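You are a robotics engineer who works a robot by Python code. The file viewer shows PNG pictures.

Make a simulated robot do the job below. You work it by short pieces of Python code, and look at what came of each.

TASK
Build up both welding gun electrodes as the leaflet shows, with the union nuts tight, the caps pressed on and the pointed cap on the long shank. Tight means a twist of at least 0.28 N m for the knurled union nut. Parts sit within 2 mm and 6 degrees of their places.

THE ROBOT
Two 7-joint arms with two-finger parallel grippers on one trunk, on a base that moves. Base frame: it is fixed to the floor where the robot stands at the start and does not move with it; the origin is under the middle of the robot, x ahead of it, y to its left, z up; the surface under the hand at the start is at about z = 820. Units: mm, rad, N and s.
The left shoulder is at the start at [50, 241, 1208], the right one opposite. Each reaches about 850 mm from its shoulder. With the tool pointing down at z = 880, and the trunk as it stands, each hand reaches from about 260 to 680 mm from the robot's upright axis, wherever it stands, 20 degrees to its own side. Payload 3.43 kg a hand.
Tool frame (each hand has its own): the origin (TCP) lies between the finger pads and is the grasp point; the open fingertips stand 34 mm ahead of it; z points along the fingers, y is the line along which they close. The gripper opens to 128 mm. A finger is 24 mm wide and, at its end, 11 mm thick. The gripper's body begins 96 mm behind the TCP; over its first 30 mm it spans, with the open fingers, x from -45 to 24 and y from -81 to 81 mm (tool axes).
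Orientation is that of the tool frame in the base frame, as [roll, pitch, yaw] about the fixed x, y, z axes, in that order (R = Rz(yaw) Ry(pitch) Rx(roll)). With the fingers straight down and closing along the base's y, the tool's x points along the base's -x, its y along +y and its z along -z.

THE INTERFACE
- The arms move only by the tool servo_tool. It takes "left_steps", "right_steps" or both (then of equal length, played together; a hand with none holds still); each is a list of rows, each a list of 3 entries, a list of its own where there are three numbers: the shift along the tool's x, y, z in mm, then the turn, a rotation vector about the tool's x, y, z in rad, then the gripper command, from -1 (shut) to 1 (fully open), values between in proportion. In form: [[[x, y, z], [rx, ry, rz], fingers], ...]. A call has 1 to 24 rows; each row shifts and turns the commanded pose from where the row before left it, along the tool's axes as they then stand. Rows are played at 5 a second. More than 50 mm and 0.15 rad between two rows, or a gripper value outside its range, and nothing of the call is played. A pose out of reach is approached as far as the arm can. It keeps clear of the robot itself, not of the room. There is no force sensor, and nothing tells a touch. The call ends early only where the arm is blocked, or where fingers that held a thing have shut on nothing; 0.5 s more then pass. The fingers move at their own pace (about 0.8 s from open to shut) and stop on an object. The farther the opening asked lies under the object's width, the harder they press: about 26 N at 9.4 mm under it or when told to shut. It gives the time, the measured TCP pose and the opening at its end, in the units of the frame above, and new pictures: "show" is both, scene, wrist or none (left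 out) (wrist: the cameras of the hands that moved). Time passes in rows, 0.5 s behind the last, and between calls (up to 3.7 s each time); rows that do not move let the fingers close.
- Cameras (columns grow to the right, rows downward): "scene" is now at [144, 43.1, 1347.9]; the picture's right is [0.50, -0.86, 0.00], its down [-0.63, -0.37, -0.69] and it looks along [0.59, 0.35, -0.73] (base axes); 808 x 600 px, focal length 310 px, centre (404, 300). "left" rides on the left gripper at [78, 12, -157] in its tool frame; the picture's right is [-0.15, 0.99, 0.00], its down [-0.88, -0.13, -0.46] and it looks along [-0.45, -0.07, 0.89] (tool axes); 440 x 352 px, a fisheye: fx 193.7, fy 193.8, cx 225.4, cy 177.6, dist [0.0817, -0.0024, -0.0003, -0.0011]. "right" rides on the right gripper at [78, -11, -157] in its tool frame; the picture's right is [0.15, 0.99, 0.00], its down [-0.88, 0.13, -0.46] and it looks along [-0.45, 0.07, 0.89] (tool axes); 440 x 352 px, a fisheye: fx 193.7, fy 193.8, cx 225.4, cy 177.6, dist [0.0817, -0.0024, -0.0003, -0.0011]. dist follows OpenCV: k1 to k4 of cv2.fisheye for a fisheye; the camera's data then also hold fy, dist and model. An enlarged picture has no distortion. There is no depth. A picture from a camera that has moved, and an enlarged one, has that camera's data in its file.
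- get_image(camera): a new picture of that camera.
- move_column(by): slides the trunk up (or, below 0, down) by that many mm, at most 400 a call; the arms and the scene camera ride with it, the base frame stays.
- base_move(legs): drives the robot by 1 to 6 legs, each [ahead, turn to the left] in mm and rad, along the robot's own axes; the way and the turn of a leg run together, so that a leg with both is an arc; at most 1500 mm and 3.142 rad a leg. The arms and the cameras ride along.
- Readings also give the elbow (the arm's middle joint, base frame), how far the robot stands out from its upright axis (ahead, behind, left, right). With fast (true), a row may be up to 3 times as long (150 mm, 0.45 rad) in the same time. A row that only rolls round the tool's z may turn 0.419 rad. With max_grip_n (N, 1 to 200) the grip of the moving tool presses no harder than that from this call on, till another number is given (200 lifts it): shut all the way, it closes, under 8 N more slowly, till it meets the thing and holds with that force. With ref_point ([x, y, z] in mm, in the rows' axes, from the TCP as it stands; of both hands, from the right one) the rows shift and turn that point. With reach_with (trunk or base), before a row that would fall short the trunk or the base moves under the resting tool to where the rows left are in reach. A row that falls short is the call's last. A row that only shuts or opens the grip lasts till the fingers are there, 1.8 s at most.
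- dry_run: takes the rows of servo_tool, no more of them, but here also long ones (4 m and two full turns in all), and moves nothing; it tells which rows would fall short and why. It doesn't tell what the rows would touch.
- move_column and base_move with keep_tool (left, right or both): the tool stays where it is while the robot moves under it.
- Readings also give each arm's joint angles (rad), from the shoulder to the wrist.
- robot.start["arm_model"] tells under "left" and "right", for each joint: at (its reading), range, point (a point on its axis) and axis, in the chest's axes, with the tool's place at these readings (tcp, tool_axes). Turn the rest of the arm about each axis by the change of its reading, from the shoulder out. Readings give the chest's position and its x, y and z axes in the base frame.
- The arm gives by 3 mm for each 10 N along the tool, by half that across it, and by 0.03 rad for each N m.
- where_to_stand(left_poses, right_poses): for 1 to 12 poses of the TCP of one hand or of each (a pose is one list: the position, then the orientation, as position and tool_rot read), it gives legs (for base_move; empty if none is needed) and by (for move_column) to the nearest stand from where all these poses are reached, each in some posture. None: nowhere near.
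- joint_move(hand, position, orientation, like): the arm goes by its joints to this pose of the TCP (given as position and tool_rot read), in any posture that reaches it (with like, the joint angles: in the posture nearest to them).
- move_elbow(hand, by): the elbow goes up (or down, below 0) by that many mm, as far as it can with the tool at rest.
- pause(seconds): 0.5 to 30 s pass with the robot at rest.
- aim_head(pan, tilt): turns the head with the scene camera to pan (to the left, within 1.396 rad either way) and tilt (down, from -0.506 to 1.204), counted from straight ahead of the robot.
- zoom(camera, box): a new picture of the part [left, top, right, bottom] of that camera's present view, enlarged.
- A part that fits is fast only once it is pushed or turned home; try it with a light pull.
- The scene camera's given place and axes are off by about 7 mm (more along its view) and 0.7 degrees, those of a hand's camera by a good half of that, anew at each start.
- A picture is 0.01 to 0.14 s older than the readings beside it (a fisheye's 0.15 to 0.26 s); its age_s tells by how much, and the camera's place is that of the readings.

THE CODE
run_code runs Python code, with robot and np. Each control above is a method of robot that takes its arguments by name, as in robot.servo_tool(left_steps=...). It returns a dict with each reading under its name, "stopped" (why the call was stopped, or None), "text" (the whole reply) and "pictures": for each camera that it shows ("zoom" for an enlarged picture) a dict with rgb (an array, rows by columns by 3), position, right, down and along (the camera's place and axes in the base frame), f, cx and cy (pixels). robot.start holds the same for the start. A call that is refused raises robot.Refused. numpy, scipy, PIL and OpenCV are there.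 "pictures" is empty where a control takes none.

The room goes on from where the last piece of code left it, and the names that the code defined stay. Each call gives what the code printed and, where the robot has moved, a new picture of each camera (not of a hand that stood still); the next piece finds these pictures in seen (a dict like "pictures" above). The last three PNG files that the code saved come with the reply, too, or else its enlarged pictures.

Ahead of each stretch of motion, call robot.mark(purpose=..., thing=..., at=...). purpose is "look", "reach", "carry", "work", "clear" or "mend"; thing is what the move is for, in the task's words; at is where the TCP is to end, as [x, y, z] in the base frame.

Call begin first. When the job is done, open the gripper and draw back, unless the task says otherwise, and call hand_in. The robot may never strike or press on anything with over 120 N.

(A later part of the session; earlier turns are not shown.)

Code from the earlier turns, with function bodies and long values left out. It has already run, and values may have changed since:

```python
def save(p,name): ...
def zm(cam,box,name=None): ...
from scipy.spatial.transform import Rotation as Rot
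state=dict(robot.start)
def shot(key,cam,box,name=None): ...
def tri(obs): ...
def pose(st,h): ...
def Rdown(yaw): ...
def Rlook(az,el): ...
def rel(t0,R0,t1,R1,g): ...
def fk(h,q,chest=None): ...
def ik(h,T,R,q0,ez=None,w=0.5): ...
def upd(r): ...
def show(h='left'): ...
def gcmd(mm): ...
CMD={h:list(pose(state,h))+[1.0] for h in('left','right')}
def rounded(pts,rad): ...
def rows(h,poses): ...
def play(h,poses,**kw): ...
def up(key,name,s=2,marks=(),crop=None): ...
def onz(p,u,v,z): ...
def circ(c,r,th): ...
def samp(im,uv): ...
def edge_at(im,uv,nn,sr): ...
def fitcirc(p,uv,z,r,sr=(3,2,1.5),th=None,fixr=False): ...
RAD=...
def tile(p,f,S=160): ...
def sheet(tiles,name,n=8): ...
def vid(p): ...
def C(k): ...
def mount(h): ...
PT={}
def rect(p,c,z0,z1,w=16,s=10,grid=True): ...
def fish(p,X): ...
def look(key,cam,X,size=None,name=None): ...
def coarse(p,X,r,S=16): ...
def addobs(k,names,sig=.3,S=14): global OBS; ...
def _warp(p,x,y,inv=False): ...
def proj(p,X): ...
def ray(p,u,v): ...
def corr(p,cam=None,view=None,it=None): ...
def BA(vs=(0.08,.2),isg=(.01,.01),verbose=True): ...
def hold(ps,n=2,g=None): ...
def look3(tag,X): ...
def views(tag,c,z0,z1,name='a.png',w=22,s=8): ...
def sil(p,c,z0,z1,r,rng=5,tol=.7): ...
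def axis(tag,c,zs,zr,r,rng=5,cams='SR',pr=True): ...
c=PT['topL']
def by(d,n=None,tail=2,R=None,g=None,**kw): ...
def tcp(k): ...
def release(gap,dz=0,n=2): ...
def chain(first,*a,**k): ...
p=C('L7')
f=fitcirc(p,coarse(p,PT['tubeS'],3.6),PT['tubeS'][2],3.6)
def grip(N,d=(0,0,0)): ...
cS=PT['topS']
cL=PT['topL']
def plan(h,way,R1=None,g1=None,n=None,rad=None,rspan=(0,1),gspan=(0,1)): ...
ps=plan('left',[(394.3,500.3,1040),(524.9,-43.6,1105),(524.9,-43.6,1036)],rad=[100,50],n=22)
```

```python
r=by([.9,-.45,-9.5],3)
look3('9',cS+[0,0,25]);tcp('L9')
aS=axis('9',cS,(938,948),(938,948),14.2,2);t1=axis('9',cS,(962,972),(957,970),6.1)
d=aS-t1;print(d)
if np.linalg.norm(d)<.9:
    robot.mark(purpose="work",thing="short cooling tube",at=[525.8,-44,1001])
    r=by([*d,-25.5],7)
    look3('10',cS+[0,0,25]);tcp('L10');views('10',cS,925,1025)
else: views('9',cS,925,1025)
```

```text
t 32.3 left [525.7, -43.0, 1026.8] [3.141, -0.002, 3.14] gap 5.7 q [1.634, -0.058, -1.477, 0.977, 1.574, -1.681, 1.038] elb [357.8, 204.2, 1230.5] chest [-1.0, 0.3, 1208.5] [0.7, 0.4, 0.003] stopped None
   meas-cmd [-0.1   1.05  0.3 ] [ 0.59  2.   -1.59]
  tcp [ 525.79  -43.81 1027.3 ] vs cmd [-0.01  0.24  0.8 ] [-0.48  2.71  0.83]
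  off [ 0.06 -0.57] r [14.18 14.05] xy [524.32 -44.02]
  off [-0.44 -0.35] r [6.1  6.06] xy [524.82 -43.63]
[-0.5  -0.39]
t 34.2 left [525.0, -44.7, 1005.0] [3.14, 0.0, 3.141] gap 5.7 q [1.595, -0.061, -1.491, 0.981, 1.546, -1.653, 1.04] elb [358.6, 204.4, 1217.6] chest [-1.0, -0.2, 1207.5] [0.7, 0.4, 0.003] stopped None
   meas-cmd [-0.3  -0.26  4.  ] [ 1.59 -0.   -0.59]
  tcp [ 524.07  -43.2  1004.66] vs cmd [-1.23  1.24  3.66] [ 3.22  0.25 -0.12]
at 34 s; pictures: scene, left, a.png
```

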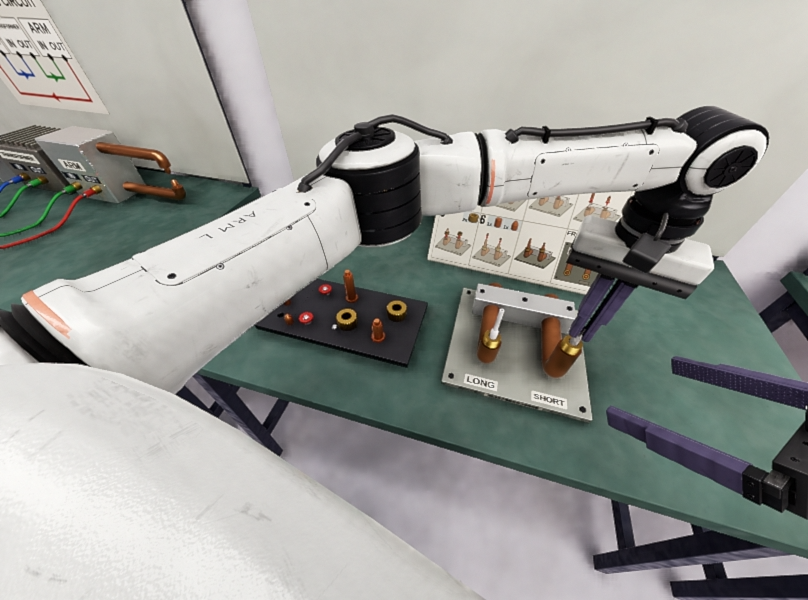

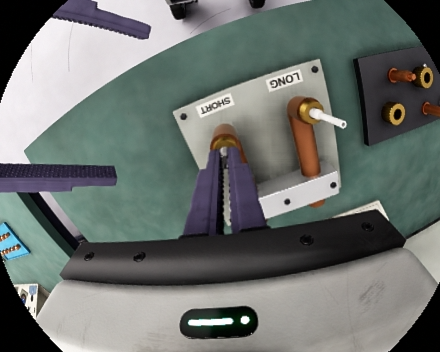

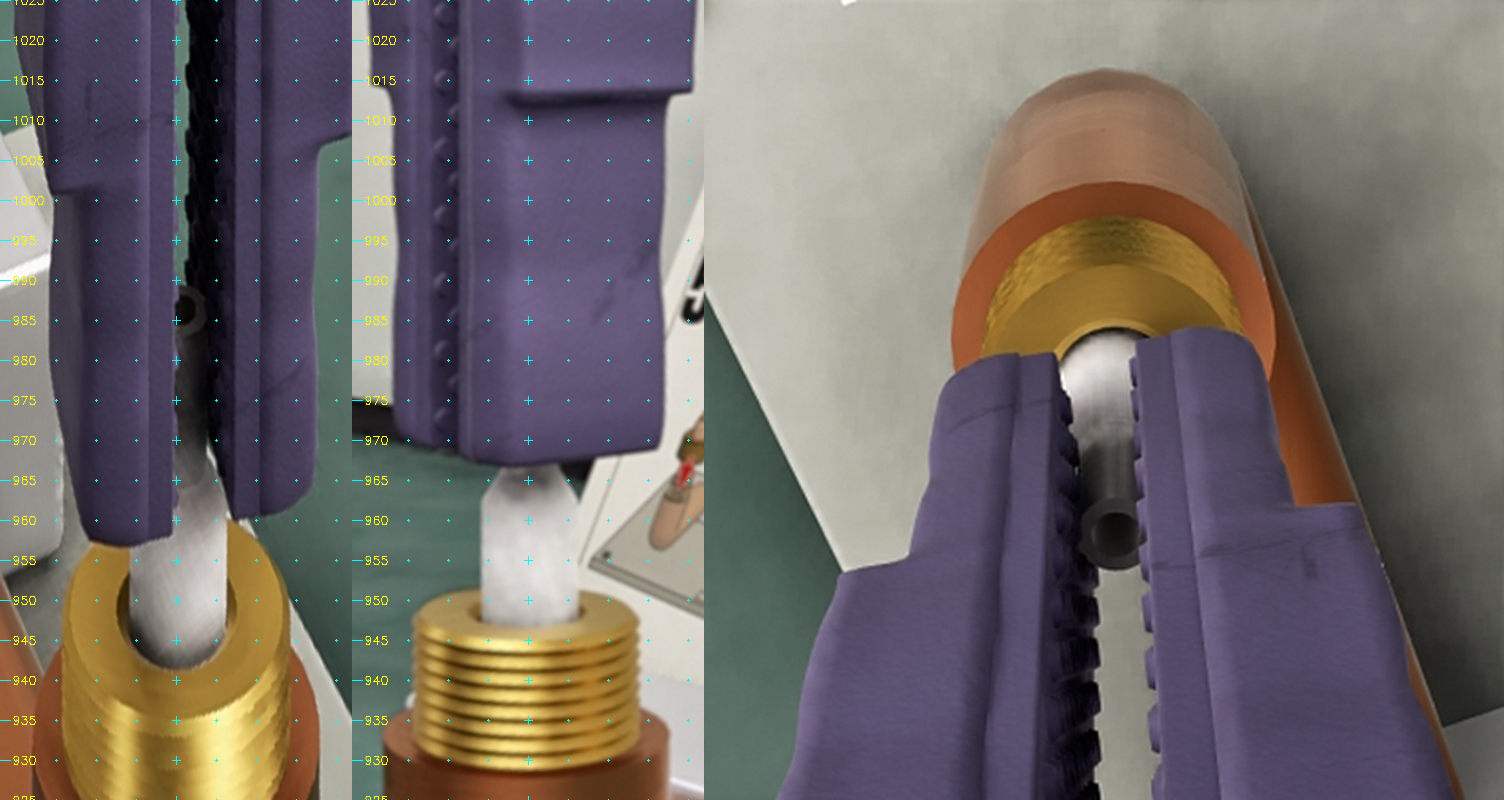

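```python
robot.mark(purpose="clear",thing="short cooling tube",at=[525.3,-44.4,1004])
r=play('left',release(24,3))
robot.mark(purpose="reach",thing="first red seal",at=[496.5,457.2,877.5])
x,y,_=CMD['left'][0]
ps=plan('left',[(x,y,1080),(496.5,457.2,1010),(496.5,457.2,877.5)],g1=gcmd(42),rad=[45,60],n=22,gspan=(0,.3))
r=play('left',hold(ps))
shot('L11','left',[188,118,261,191]);t,R=tcp('L11');look('S11','scene',cS+[0,0,25]);look('R11','right',cS+[0,0,25]);views('11',cS,925,1025)
def find(k,n,r=None,z=None,th=None,S=16):
    p=C(k);r=r or RAD[n];X=PT[n].copy() if isinstance(n,str) else np.array(n,float);X[2]=z or X[2]
    f=fitcirc(p,coarse(p,X,r,S),X[2],r,sr=(2,1.5),th=th);print('  ',n,f['c'],round(f['r'],2),round(f['rms'],2));return f['c']
find('L11','seal1');find('L11','pin1');
```

```text
t 35.2 left [526.0, -44.8, 1004.8] [3.14, -0.002, 3.141] gap 24.1 q [1.593, -0.056, -1.504, 0.99, 1.553, -1.639, 1.045] elb [359.8, 203.4, 1220.6] chest [0.1, 0.0, 1211.9] [0.7, 0.4, 0.003] stopped None
   meas-cmd [ 0.7  -0.36  0.8 ] [ 1.59  2.   -0.59]
t 40.1 left [497.5, 457.3, 877.4] [-3.139, 0.003, 3.14] gap 43.2 q [1.34, 1.093, -1.538, 1.323, 1.511, -1.377, 0.232] elb [208.0, 507.3, 1170.4] chest [-0.3, 1.4, 1207.6] [0.7, 0.4, 0.003] stopped None
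   meas-cmd [ 1.   0.1 -0.1] [-2.6 -3.  -1.6]
  tcp [495.87 458.08 878.45] vs cmd [-0.63  0.88  0.95] [-1.67  0.77 -2.18]
   seal1 [495.1  457.33 850.31] 13.58 0.08
   pin1 [495.08 457.32 853.4 ] 3.01 0.03
at 40 s; pictures: scene, left, a.png
```

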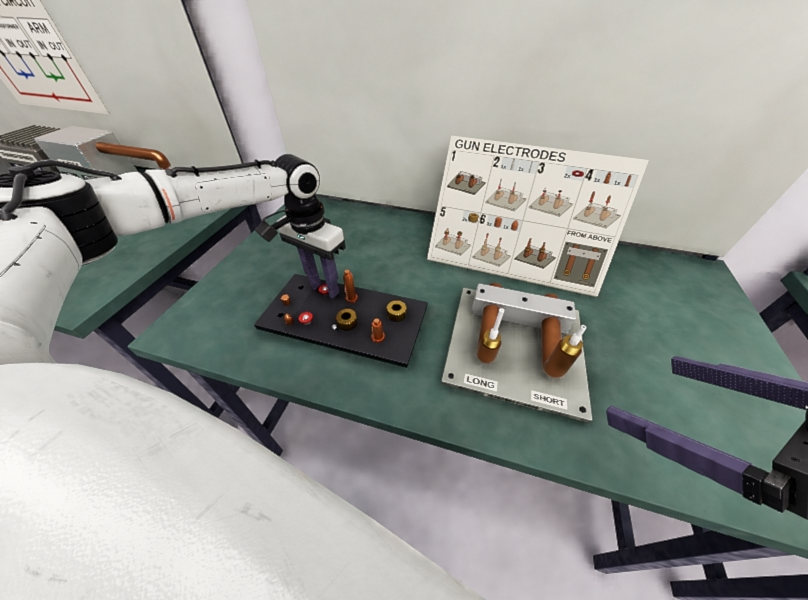

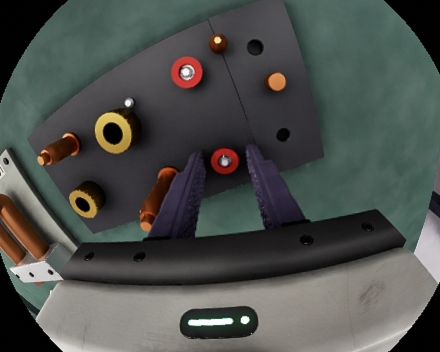

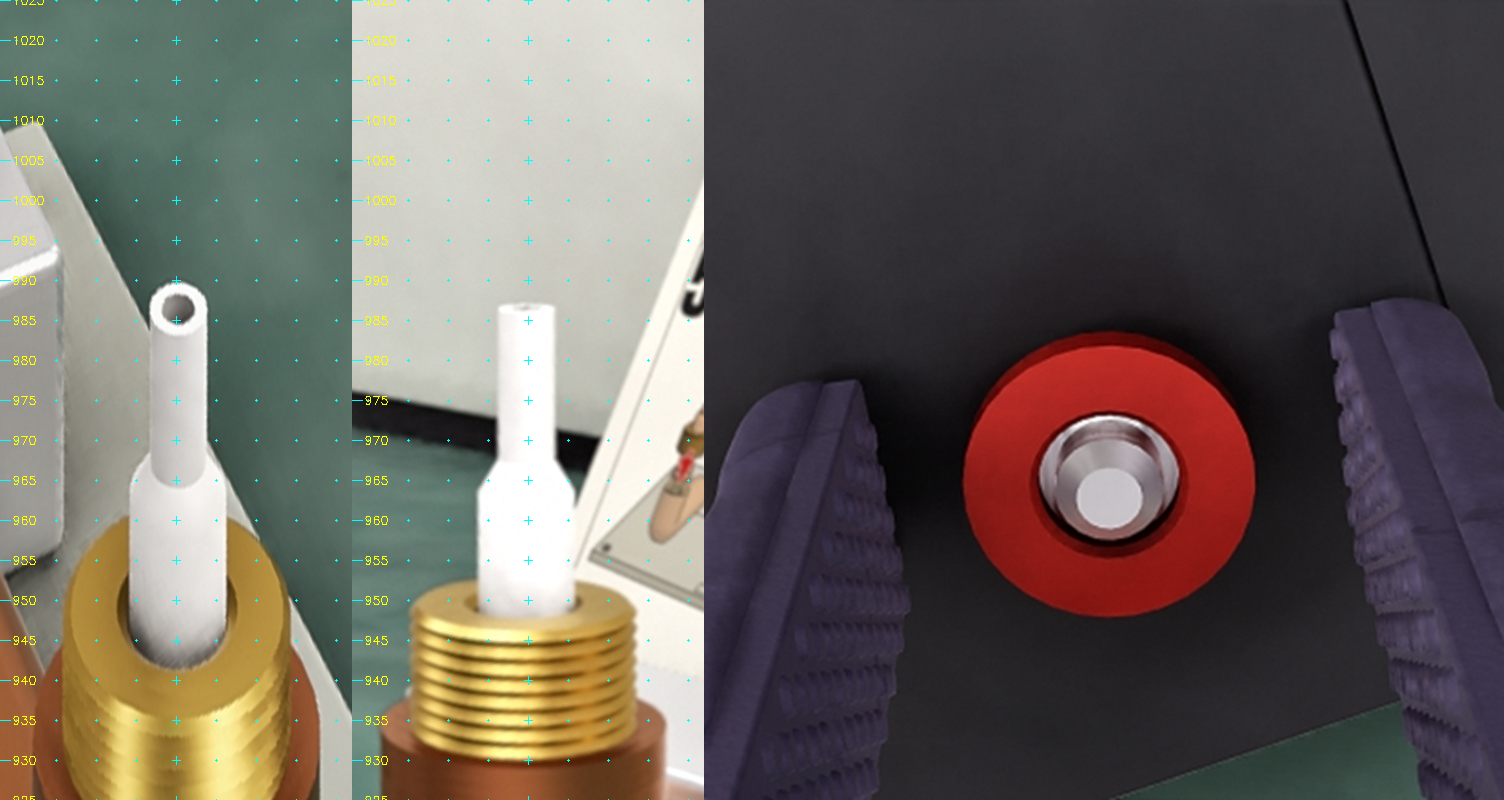

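```python
r=grip(12,(-.6,-.6,-.5))
assert 22<state['left_finger_gap']<29
robot.mark(purpose="carry",thing="first red seal",at=[497.8,73,955.5])
x,y,_=CMD['left'][0]
r=play('left',hold(plan('left',[(x,y,1030),(497.8,73,1070),(497.8,73,1026)],rad=[70,40],n=20)))
look3('12',cL+[0,0,45]);views('12',cL,905,1015);tcp('L12')
aL=axis('12',cL,(908,918),(908,918),14.2,2);axis('12',cL,(960,972),(970,984),3.6,2)
```

```text
t 42.1 left [496.3, 458.1, 876.4] [-3.139, 0.003, 3.14] gap 25.7 q [1.337, 1.094, -1.538, 1.328, 1.51, -1.374, 0.237] elb [208.0, 507.3, 1170.4] chest [-0.3, 1.4, 1207.6] [0.7, 0.4, 0.003] stopped None
   meas-cmd [ 0.4  1.5 -0.6] [-2.6 -3.  -1.6]
t 46.6 left [498.7, 72.1, 1026.9] [-3.139, 0.003, 3.14] gap 25.7 q [1.62, 0.358, -1.471, 1.459, 1.604, -1.689, 1.105] elb [348.1, 333.4, 1224.2] chest [0.4, -0.0, 1210.1] [0.7, 0.4, 0.003] stopped None
   meas-cmd [ 0.9 -0.9  0.9] [-2.6 -3.  -1.6]
  tcp [ 498.28   72.18 1027.86] vs cmd [ 0.48 -0.82  1.86] [-2.87 -0.56 -2.26]
  off [ 0.19 -0.39] r [14.29 14.17] xy [497.27  72.59]
  off [ 0.51 -0.45] r [3.59 3.52] xy [497.09  72.25]
at 47 s; pictures: scene, left, a.png
```

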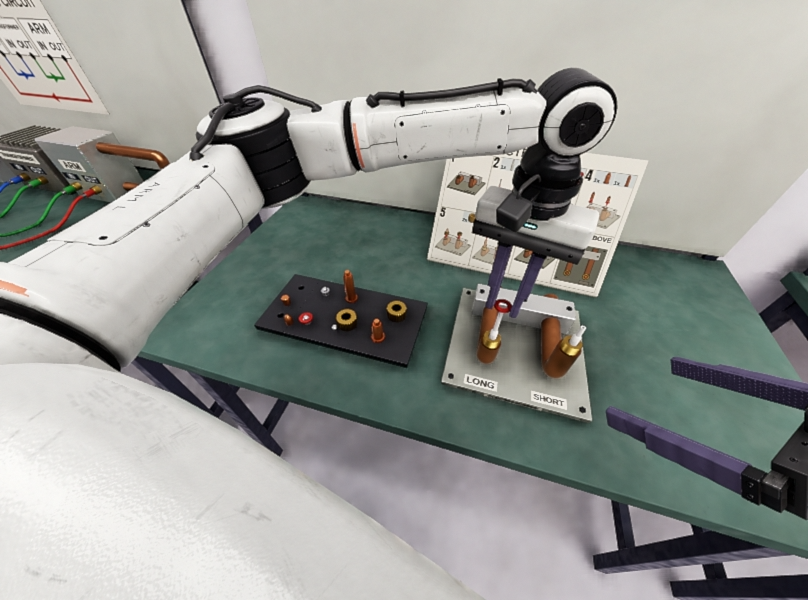

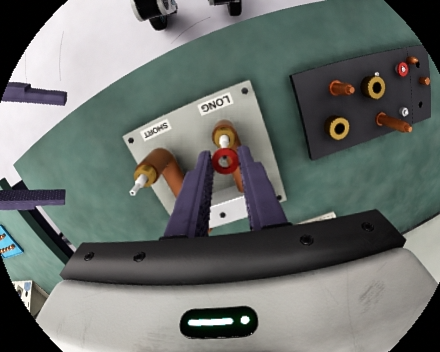

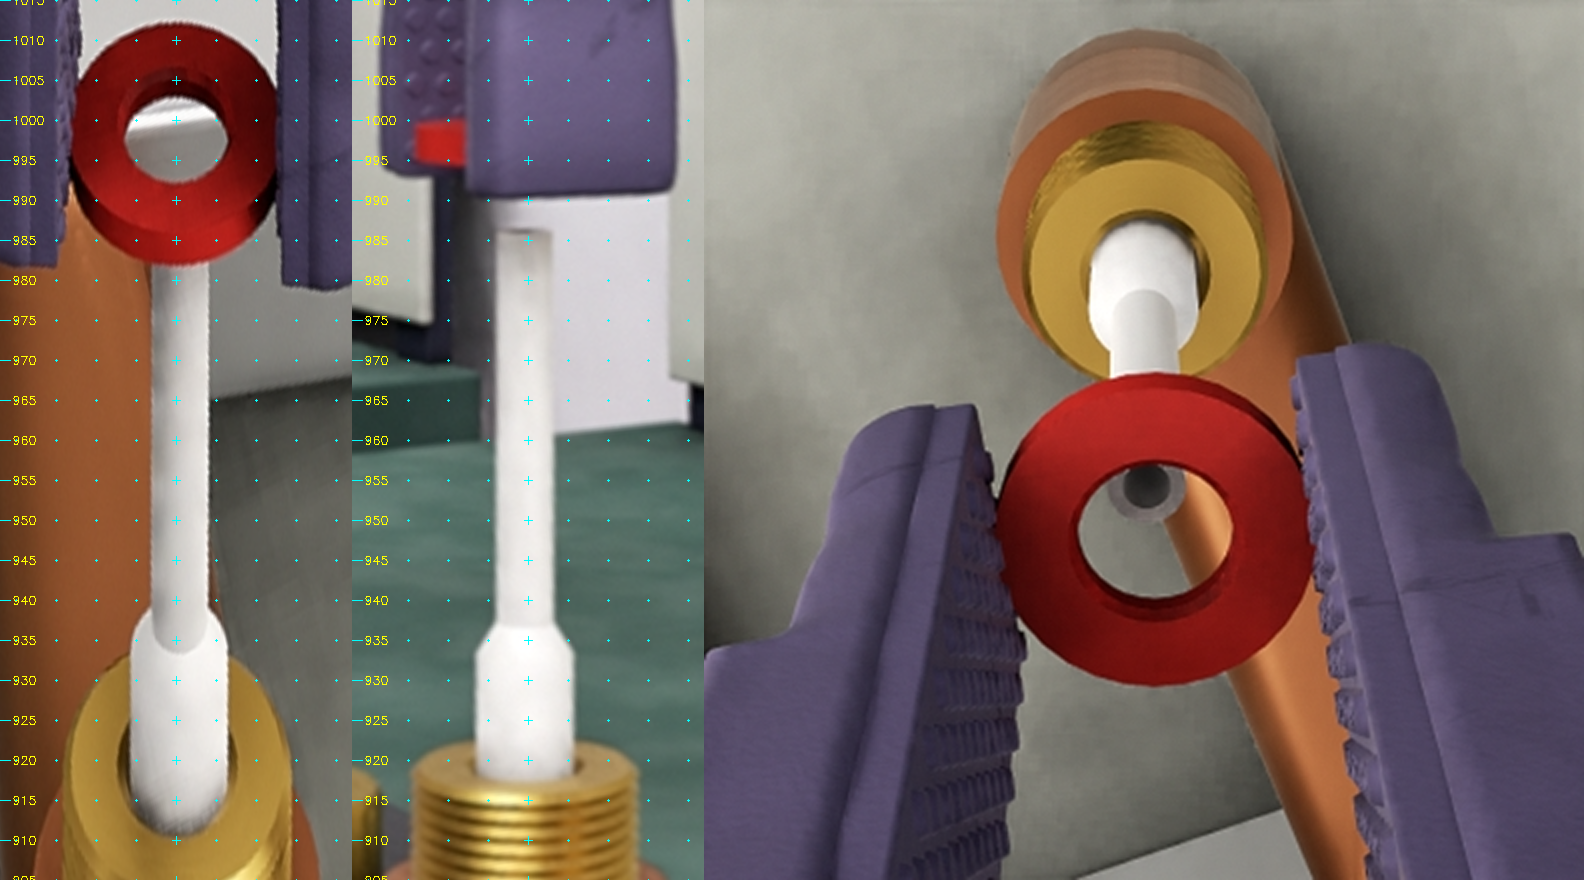

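```python
r=by([-.1,-.3,-71.3],9)
look3('13',cL+[0,0,25]);views('13',cL,895,995);tcp('L13');
```

```text
t 48.9 left [498.8, 72.9, 954.1] [-3.139, 0.003, 3.14] gap 25.7 q [1.497, 0.363, -1.525, 1.471, 1.499, -1.581, 1.103] elb [346.0, 331.8, 1187.5] chest [0.3, 0.1, 1210.1] [0.7, 0.4, 0.003] stopped None
   meas-cmd [ 1.1  0.2 -0.6] [-2.6 -3.  -1.6]
  tcp [499.29  72.27 954.93] vs cmd [ 1.59 -0.43  0.23] [-1.73 -0.24 -4.77]
at 49 s; pictures: scene, left, a.png
```

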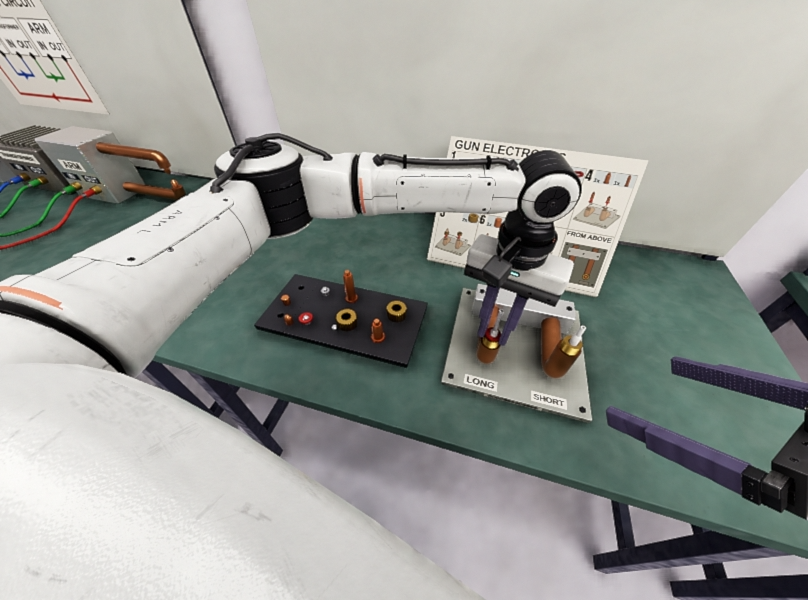

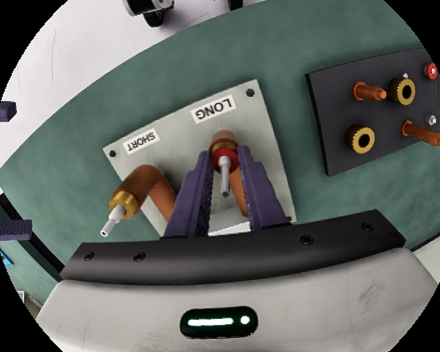

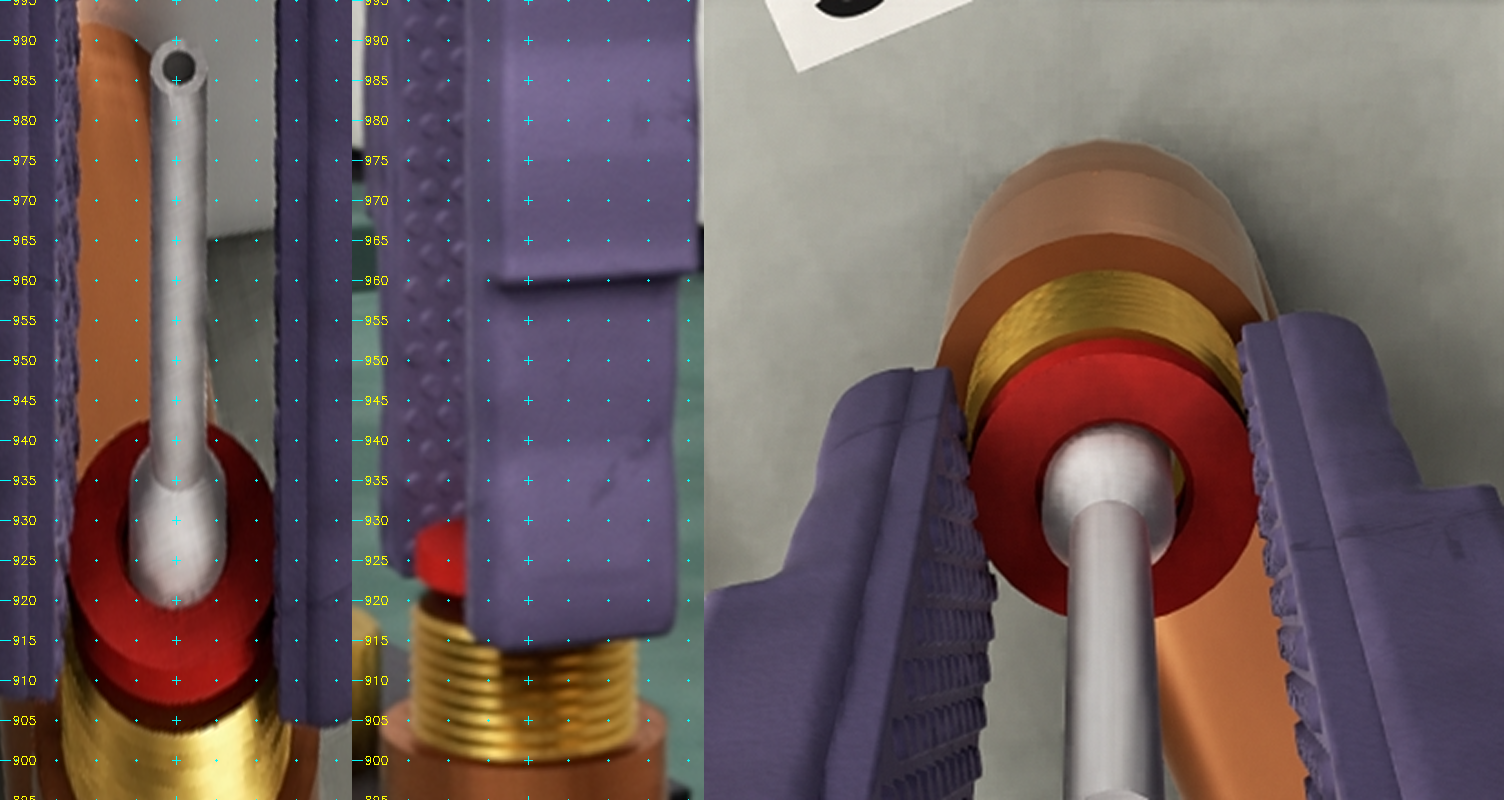

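```python
robot.mark(purpose="clear",thing="first red seal",at=[497.3,72.3,954.7])
p,R,g=CMD['left'];p=p+[-.4,-.4,0]
r=play('left',[(p,R,gcmd(36))])
robot.mark(purpose="reach",thing="second red seal",at=[408.6,436.6,877])
x,y,_=CMD['left'][0]
ps=plan('left',[(x,y,1075),(408.6,436.6,1000),(408.6,436.6,877)],Rdown(np.radians(-22)),gcmd(40),rad=[45,55],n=22,gspan=(0,.3),rspan=(.2,.8))
r=play('left',hold(ps))
shot('L14','left',[188,118,261,191]);t,R=tcp('L14');look('S14','scene',cL+[0,0,25]);look('R14','right',cL+[0,0,25]);views('14',cL,895,995)
find('L14','seal2');find('L14','pin2');
```

```text
t 49.7 left [498.8, 72.9, 954.3] [-3.139, 0.003, 3.14] gap 35.7 q [1.497, 0.363, -1.524, 1.471, 1.499, -1.581, 1.103] elb [346.0, 331.8, 1187.5] chest [0.3, 0.1, 1210.1] [0.7, 0.4, 0.003] stopped None
   meas-cmd [ 1.5  0.6 -0.4] [-2.6 -3.  -1.6]
t 54.6 left [410.4, 437.9, 876.8] [-3.141, 0.002, 2.759] gap 38.7 q [1.274, 1.346, -1.527, 1.758, 1.459, -1.34, 0.042] elb [136.2, 542.4, 1183.4] chest [0.2, -0.4, 1208.4] [0.7, 0.4, 0.003] stopped None
   meas-cmd [ 1.8  1.3 -0.2] [-1.3  -1.63  1.38]
  tcp [408.13 437.35 877.78] vs cmd [-0.47  0.75  0.78] [-1.1   0.66  2.19]
   seal2 [407.52 437.41 850.27] 13.58 0.08
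   pin2 [407.49 437.43 853.38] 3.02 0.03
at 55 s; pictures: scene, left, a.png
```

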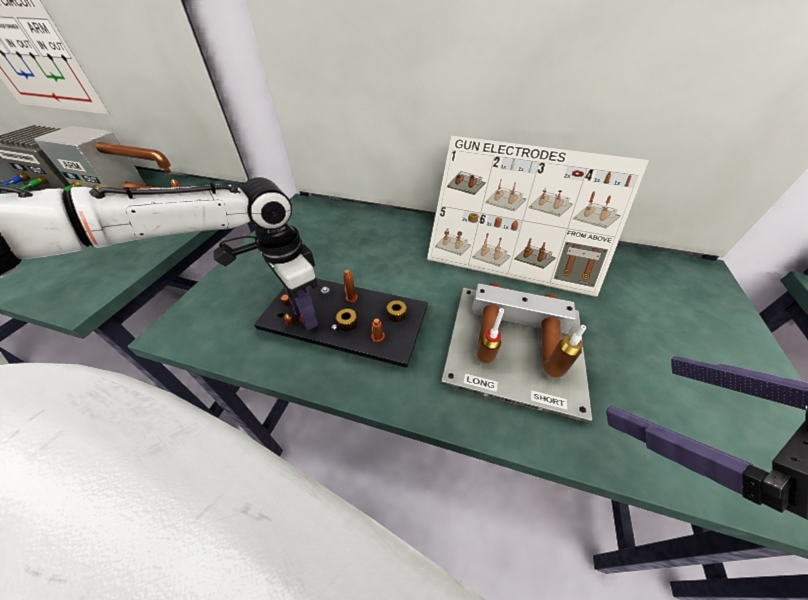

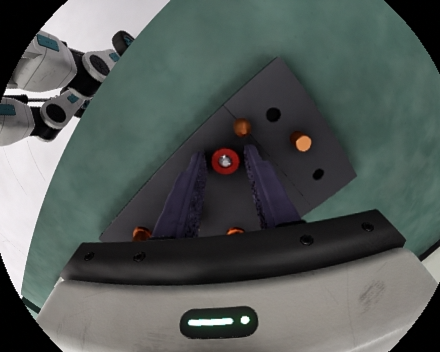

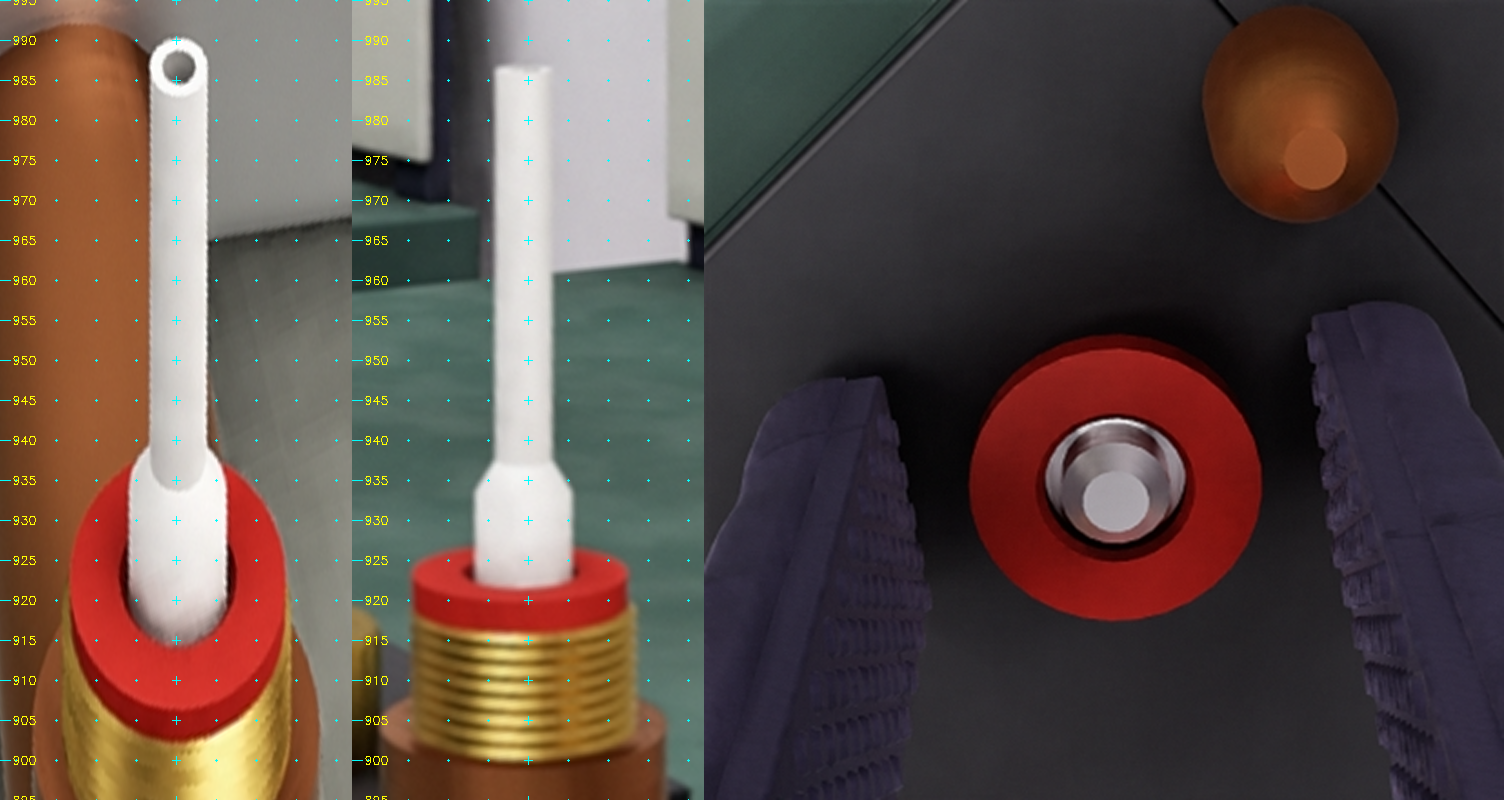

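```python
r=grip(12)
assert 22<state['left_finger_gap']<29
robot.mark(purpose="carry",thing="second red seal",at=[524.9,-44.1,984.5])
x,y,_=CMD['left'][0]
r=play('left',hold(plan('left',[(x,y,1020),(524.9,-44,1075),(524.9,-44,1026)],Rdown(0),rad=[70,40],n=21,rspan=(.15,.85))))
look3('15',cS+[0,0,30]);views('15',cS,925,1025);tcp('L15')
aS=axis('15',cS,(938,948),(938,948),14.2,2)
def inhand(k,c,z,r,th=None):
    return find(k,[c[0],c[1],z],r,th=th,S=12)
inhand('L15',cS,999.5,13.6);inhand('L12',cL,1000.5,13.6);
```

```text
t 56.2 left [410.4, 438.0, 876.9] [-3.141, 0.002, 2.759] gap 26.3 q [1.274, 1.346, -1.527, 1.758, 1.459, -1.34, 0.042] elb [136.2, 542.4, 1183.4] chest [0.2, -0.4, 1208.4] [0.7, 0.4, 0.003] stopped None
   meas-cmd [ 1.8  1.4 -0.1] [-1.3  -1.63  1.38]
t 60.9 left [524.6, -42.6, 1025.0] [-3.137, 0.001, 3.137] gap 26.3 q [1.635, -0.051, -1.484, 0.988, 1.581, -1.674, 1.04] elb [358.3, 205.5, 1228.2] chest [0.2, -0.3, 1208.1] [0.7, 0.4, 0.003] stopped None
   meas-cmd [-0.3  1.4 -1. ] [-4.59 -0.99 -4.59]
  tcp [ 524.75  -44.3  1025.24] vs cmd [-0.15 -0.3  -0.76] [-4.66  1.42 -3.71]
  off [ 0.   -0.75] r [14.24 14.05] xy [524.17 -43.92]
   [np.float64(524.9384767899671), np.float64(-44.10452103958633), 999.5] [523.29 -44.64 999.5 ] 13.43 0.12
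   [np.float64(497.7621773846999), np.float64(72.80837361252416), 1000.5] [ 497.97   71.82 1000.5 ] 13.58 0.09
at 61 s; pictures: scene, left, a.png
```

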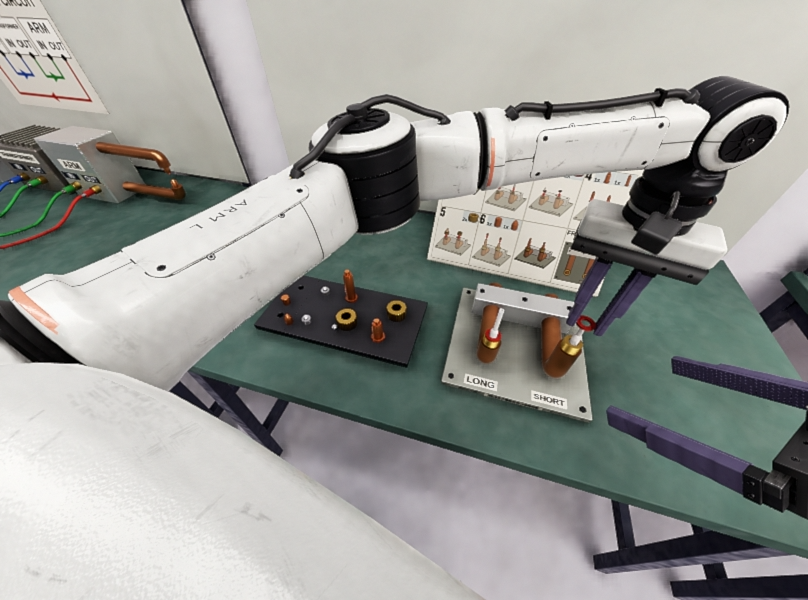

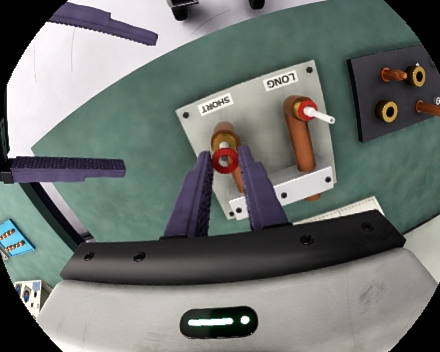

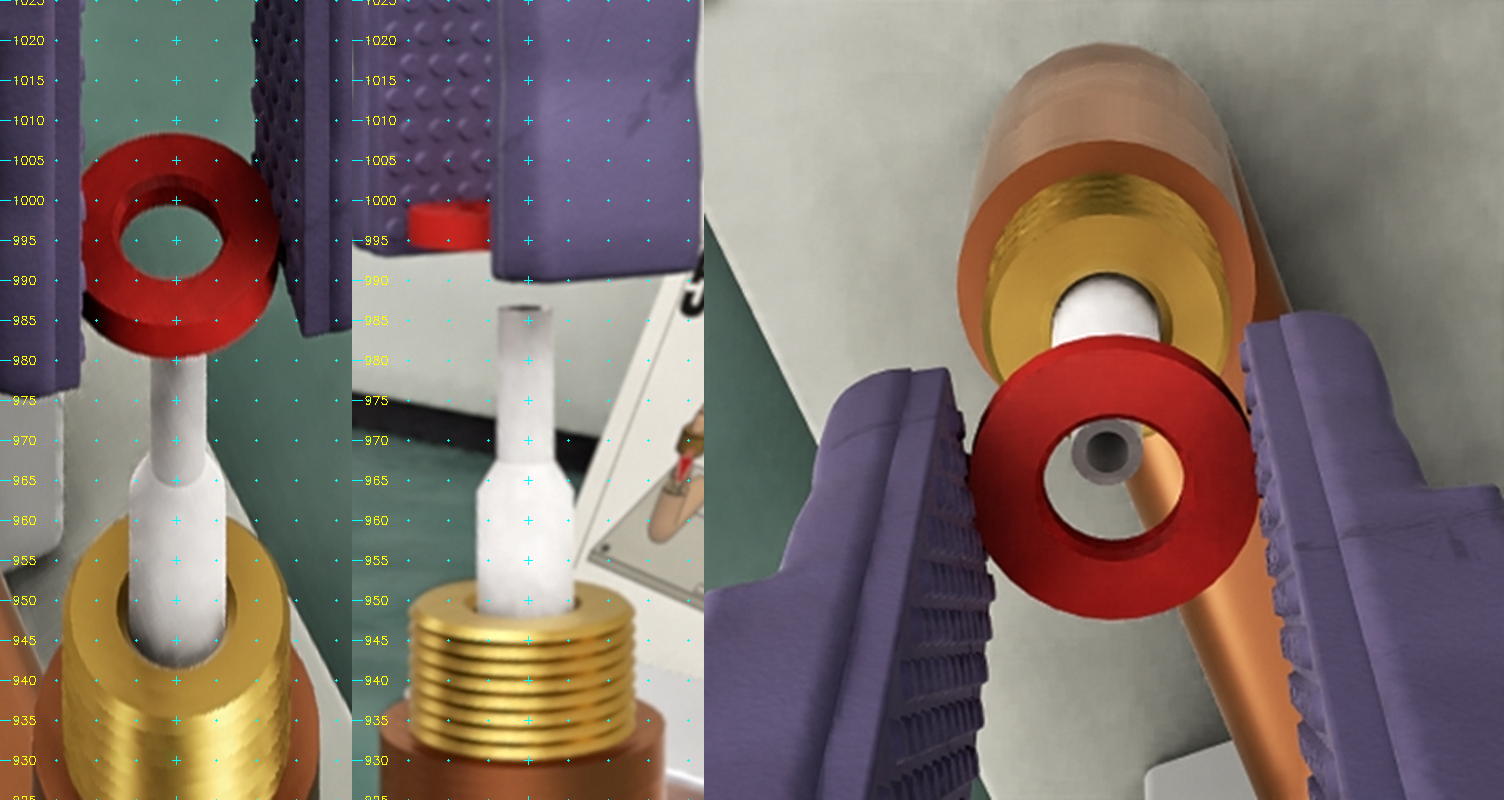

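```python
r=by([.42,-.62,-41.5],7)
look3('16',cS+[0,0,25]);views('16',cS,925,1025);tcp('L16');
```

```text
t 62.8 left [526.0, -43.6, 985.6] [-3.137, 0.0, 3.137] gap 26.3 q [1.566, -0.049, -1.51, 0.995, 1.536, -1.616, 1.04] elb [360.1, 207.2, 1208.1] chest [0.2, -0.4, 1208.1] [0.7, 0.4, 0.003] stopped None
   meas-cmd [0.68 1.02 1.1 ] [-4.59  0.01 -4.59]
  tcp [525.9  -43.71 985.83] vs cmd [0.58 0.91 1.33] [-2.26  2.41 -3.4 ]
at 63 s; pictures: scene, left, a.png
```

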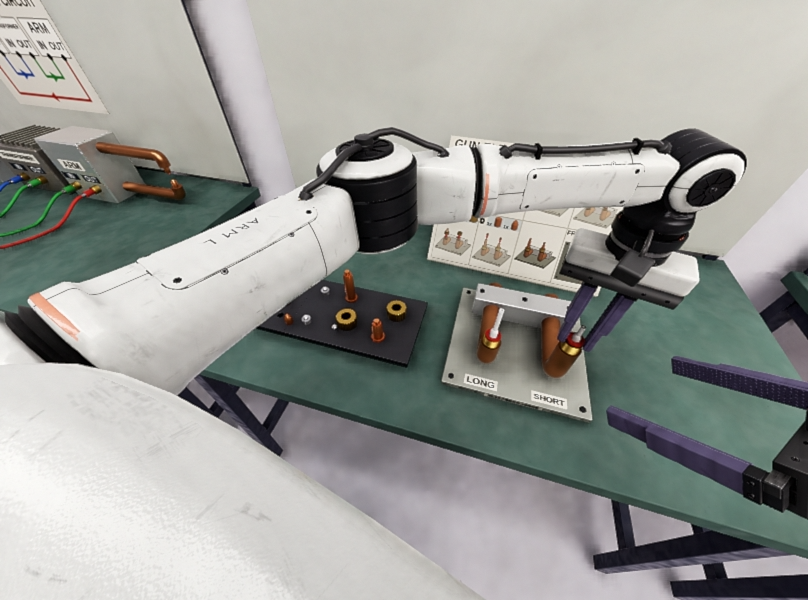

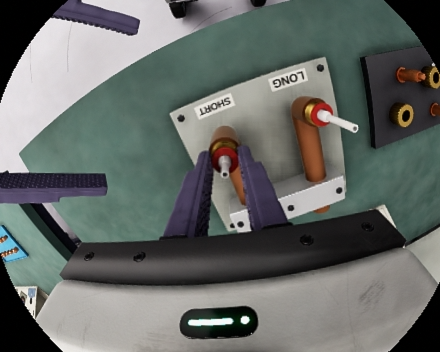

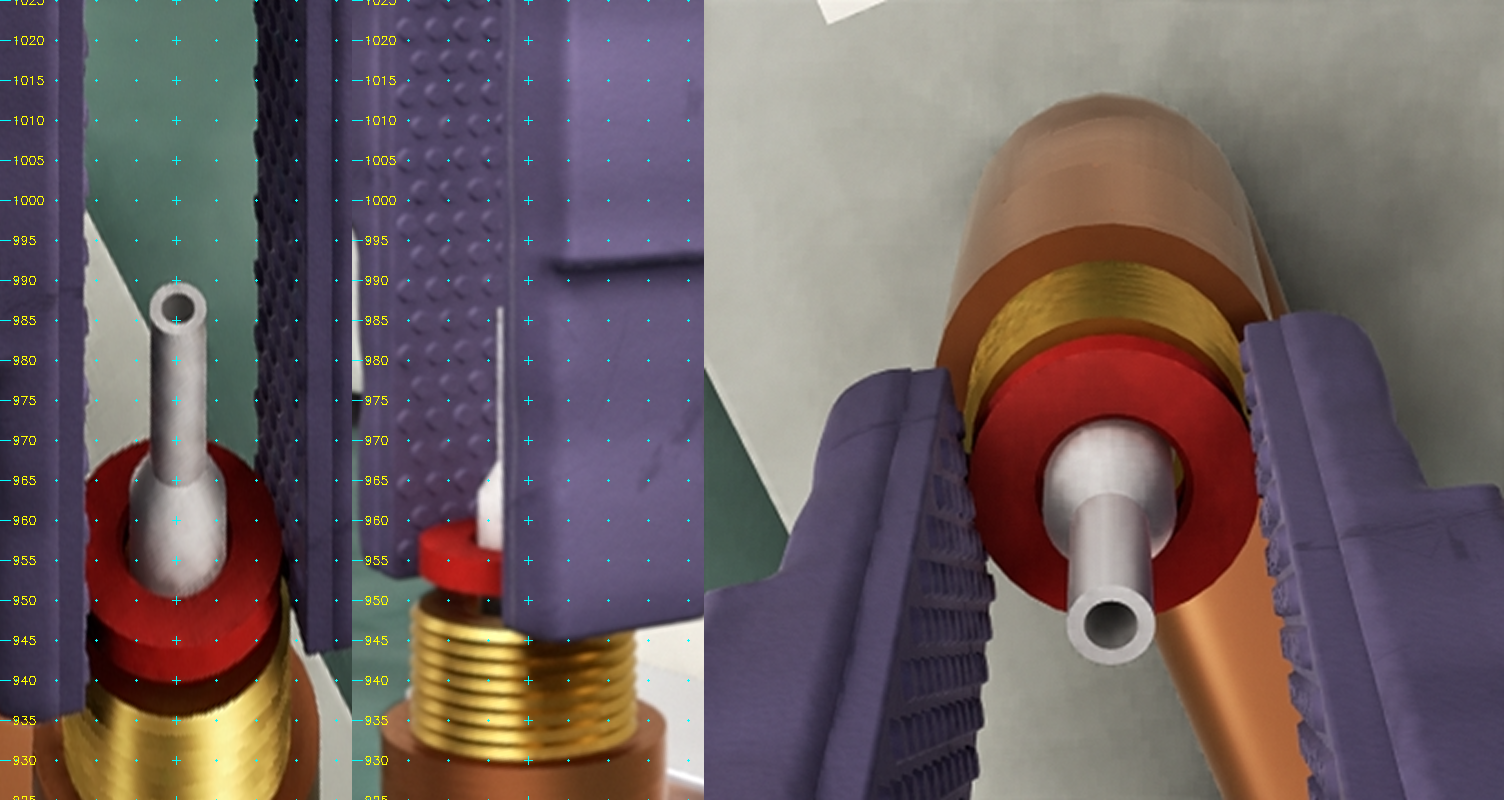

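```python
robot.mark(purpose="clear",thing="second red seal",at=[525.2,-44.8,984])
p,R,g=CMD['left'];p=p+[-.1,-.2,-.5]
r=play('left',[(p,R,gcmd(37))])
robot.mark(purpose="reach",thing="long shank",at=[510.8,393.2,896.5])
x,y,_=CMD['left'][0]
r=play('left',hold(plan('left',[(x,y,1075),(510.8,393.2,1025),(510.8,393.2,896.5)],rad=[45,55],n=21)))
shot('L17','left',[188,130,261,203]);t,R=tcp('L17');look('S17','scene',cS+[0,0,25]);look('R17','right',cS+[0,0,25]);views('17',cS,925,1025)
find('L17','shankL');
```

```text
t 63.6 left [526.7, -44.3, 984.2] [-3.137, 0.0, 3.137] gap 37.0 q [1.564, -0.049, -1.51, 0.995, 1.534, -1.614, 1.04] elb [360.1, 207.2, 1208.1] chest [0.2, -0.4, 1208.1] [0.7, 0.4, 0.003] stopped None
   meas-cmd [1.48 0.52 0.2 ] [-4.59  0.01 -4.59]
t 68.3 left [512.5, 393.3, 896.7] [-3.137, 0.0, 3.137] gap 37.0 q [1.372, 1.0, -1.515, 1.396, 1.489, -1.442, 0.394] elb [230.2, 490.7, 1171.6] chest [0.2, -0.4, 1208.7] [0.7, 0.4, 0.003] stopped None
   meas-cmd [1.7 0.1 0.2] [-4.59  0.01 -4.59]
  tcp [511.19 393.17 898.43] vs cmd [ 0.39 -0.03  1.93] [-1.93  2.34 -4.34]
   shankL [510.59 392.93 919.59] 4.68 0.05
at 68 s; pictures: scene, left, a.png
```

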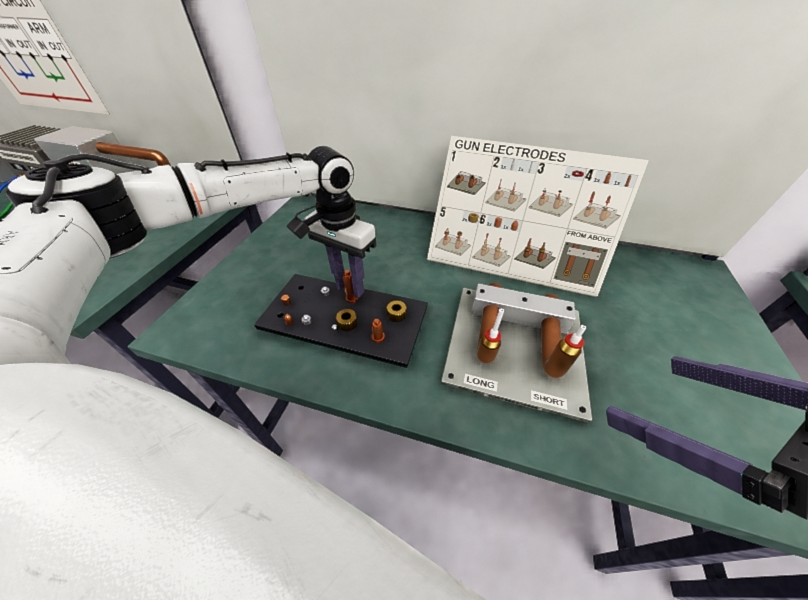

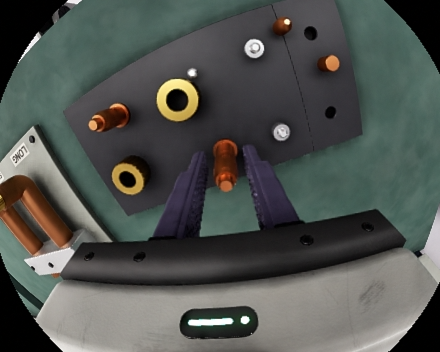

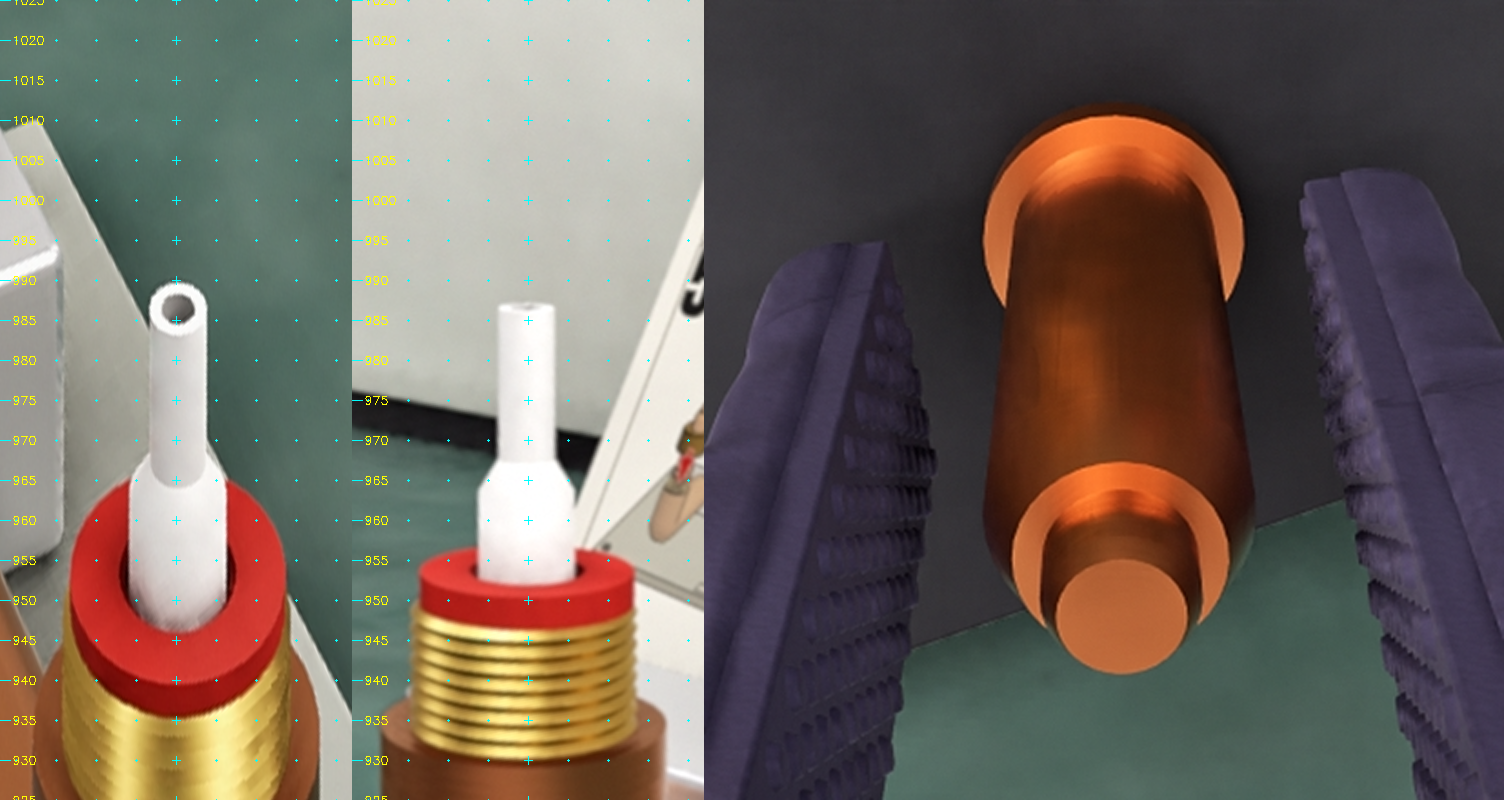

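```python
r=grip(20)
assert 17<state['left_finger_gap']<23
robot.mark(purpose="carry",thing="long shank",at=[497.8,72.8,984])
x,y,_=CMD['left'][0]
r=play('left',hold(plan('left',[(x,y,1070),(497.6,72.6,1095),(497.6,72.6,1057)],rad=[100,35],n=18)))
look3('18',cL+[0,0,60]);views('18',cL,905,1035,s=7);tcp('L18')
aL=axis('18',cL,(906,914),(908,916),14.2,2);axis('18',cL,(960,972),(970,984),3.6,2);axis('18',cL,(1002,1010),(1003,1010),10.5,3);axis('18',cL,(1008,1014),(1012,1019),10.5,3)
```

```text
t 69.9 left [512.5, 393.3, 896.7] [-3.137, 0.001, 3.137] gap 20.3 q [1.372, 1.002, -1.515, 1.396, 1.487, -1.442, 0.394] elb [230.2, 490.7, 1171.6] chest [0.2, -0.4, 1208.7] [0.7, 0.4, 0.003] stopped None
   meas-cmd [1.7 0.1 0.2] [-4.59 -0.99 -4.59]
t 74.0 left [497.6, 73.1, 1056.5] [-3.141, 0.002, 3.138] gap 20.3 q [1.682, 0.347, -1.459, 1.435, 1.655, -1.733, 1.096] elb [343.1, 329.0, 1242.5] chest [0.3, -0.4, 1208.0] [0.7, 0.4, 0.003] stopped None
   meas-cmd [ 0.   0.5 -0.5] [-0.6  -2.   -3.59]
  tcp [ 498.03   73.32 1058.18] vs cmd [0.43 0.72 1.18] [-0.56  2.91 -2.61]
  off [ 0.1  -0.62] r [14.27 14.15] xy [497.05  72.66]
  off [ 0.31 -0.93] r [3.59 3.23] xy [496.65  72.42]
  off [-0.2  -1.71] r [10.4  10.41] xy [495.98  72.88]
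  off [-0.15 -1.68] r [10.42 10.37] xy [496.    72.84]
at 74 s; pictures: scene, left, a.png
```

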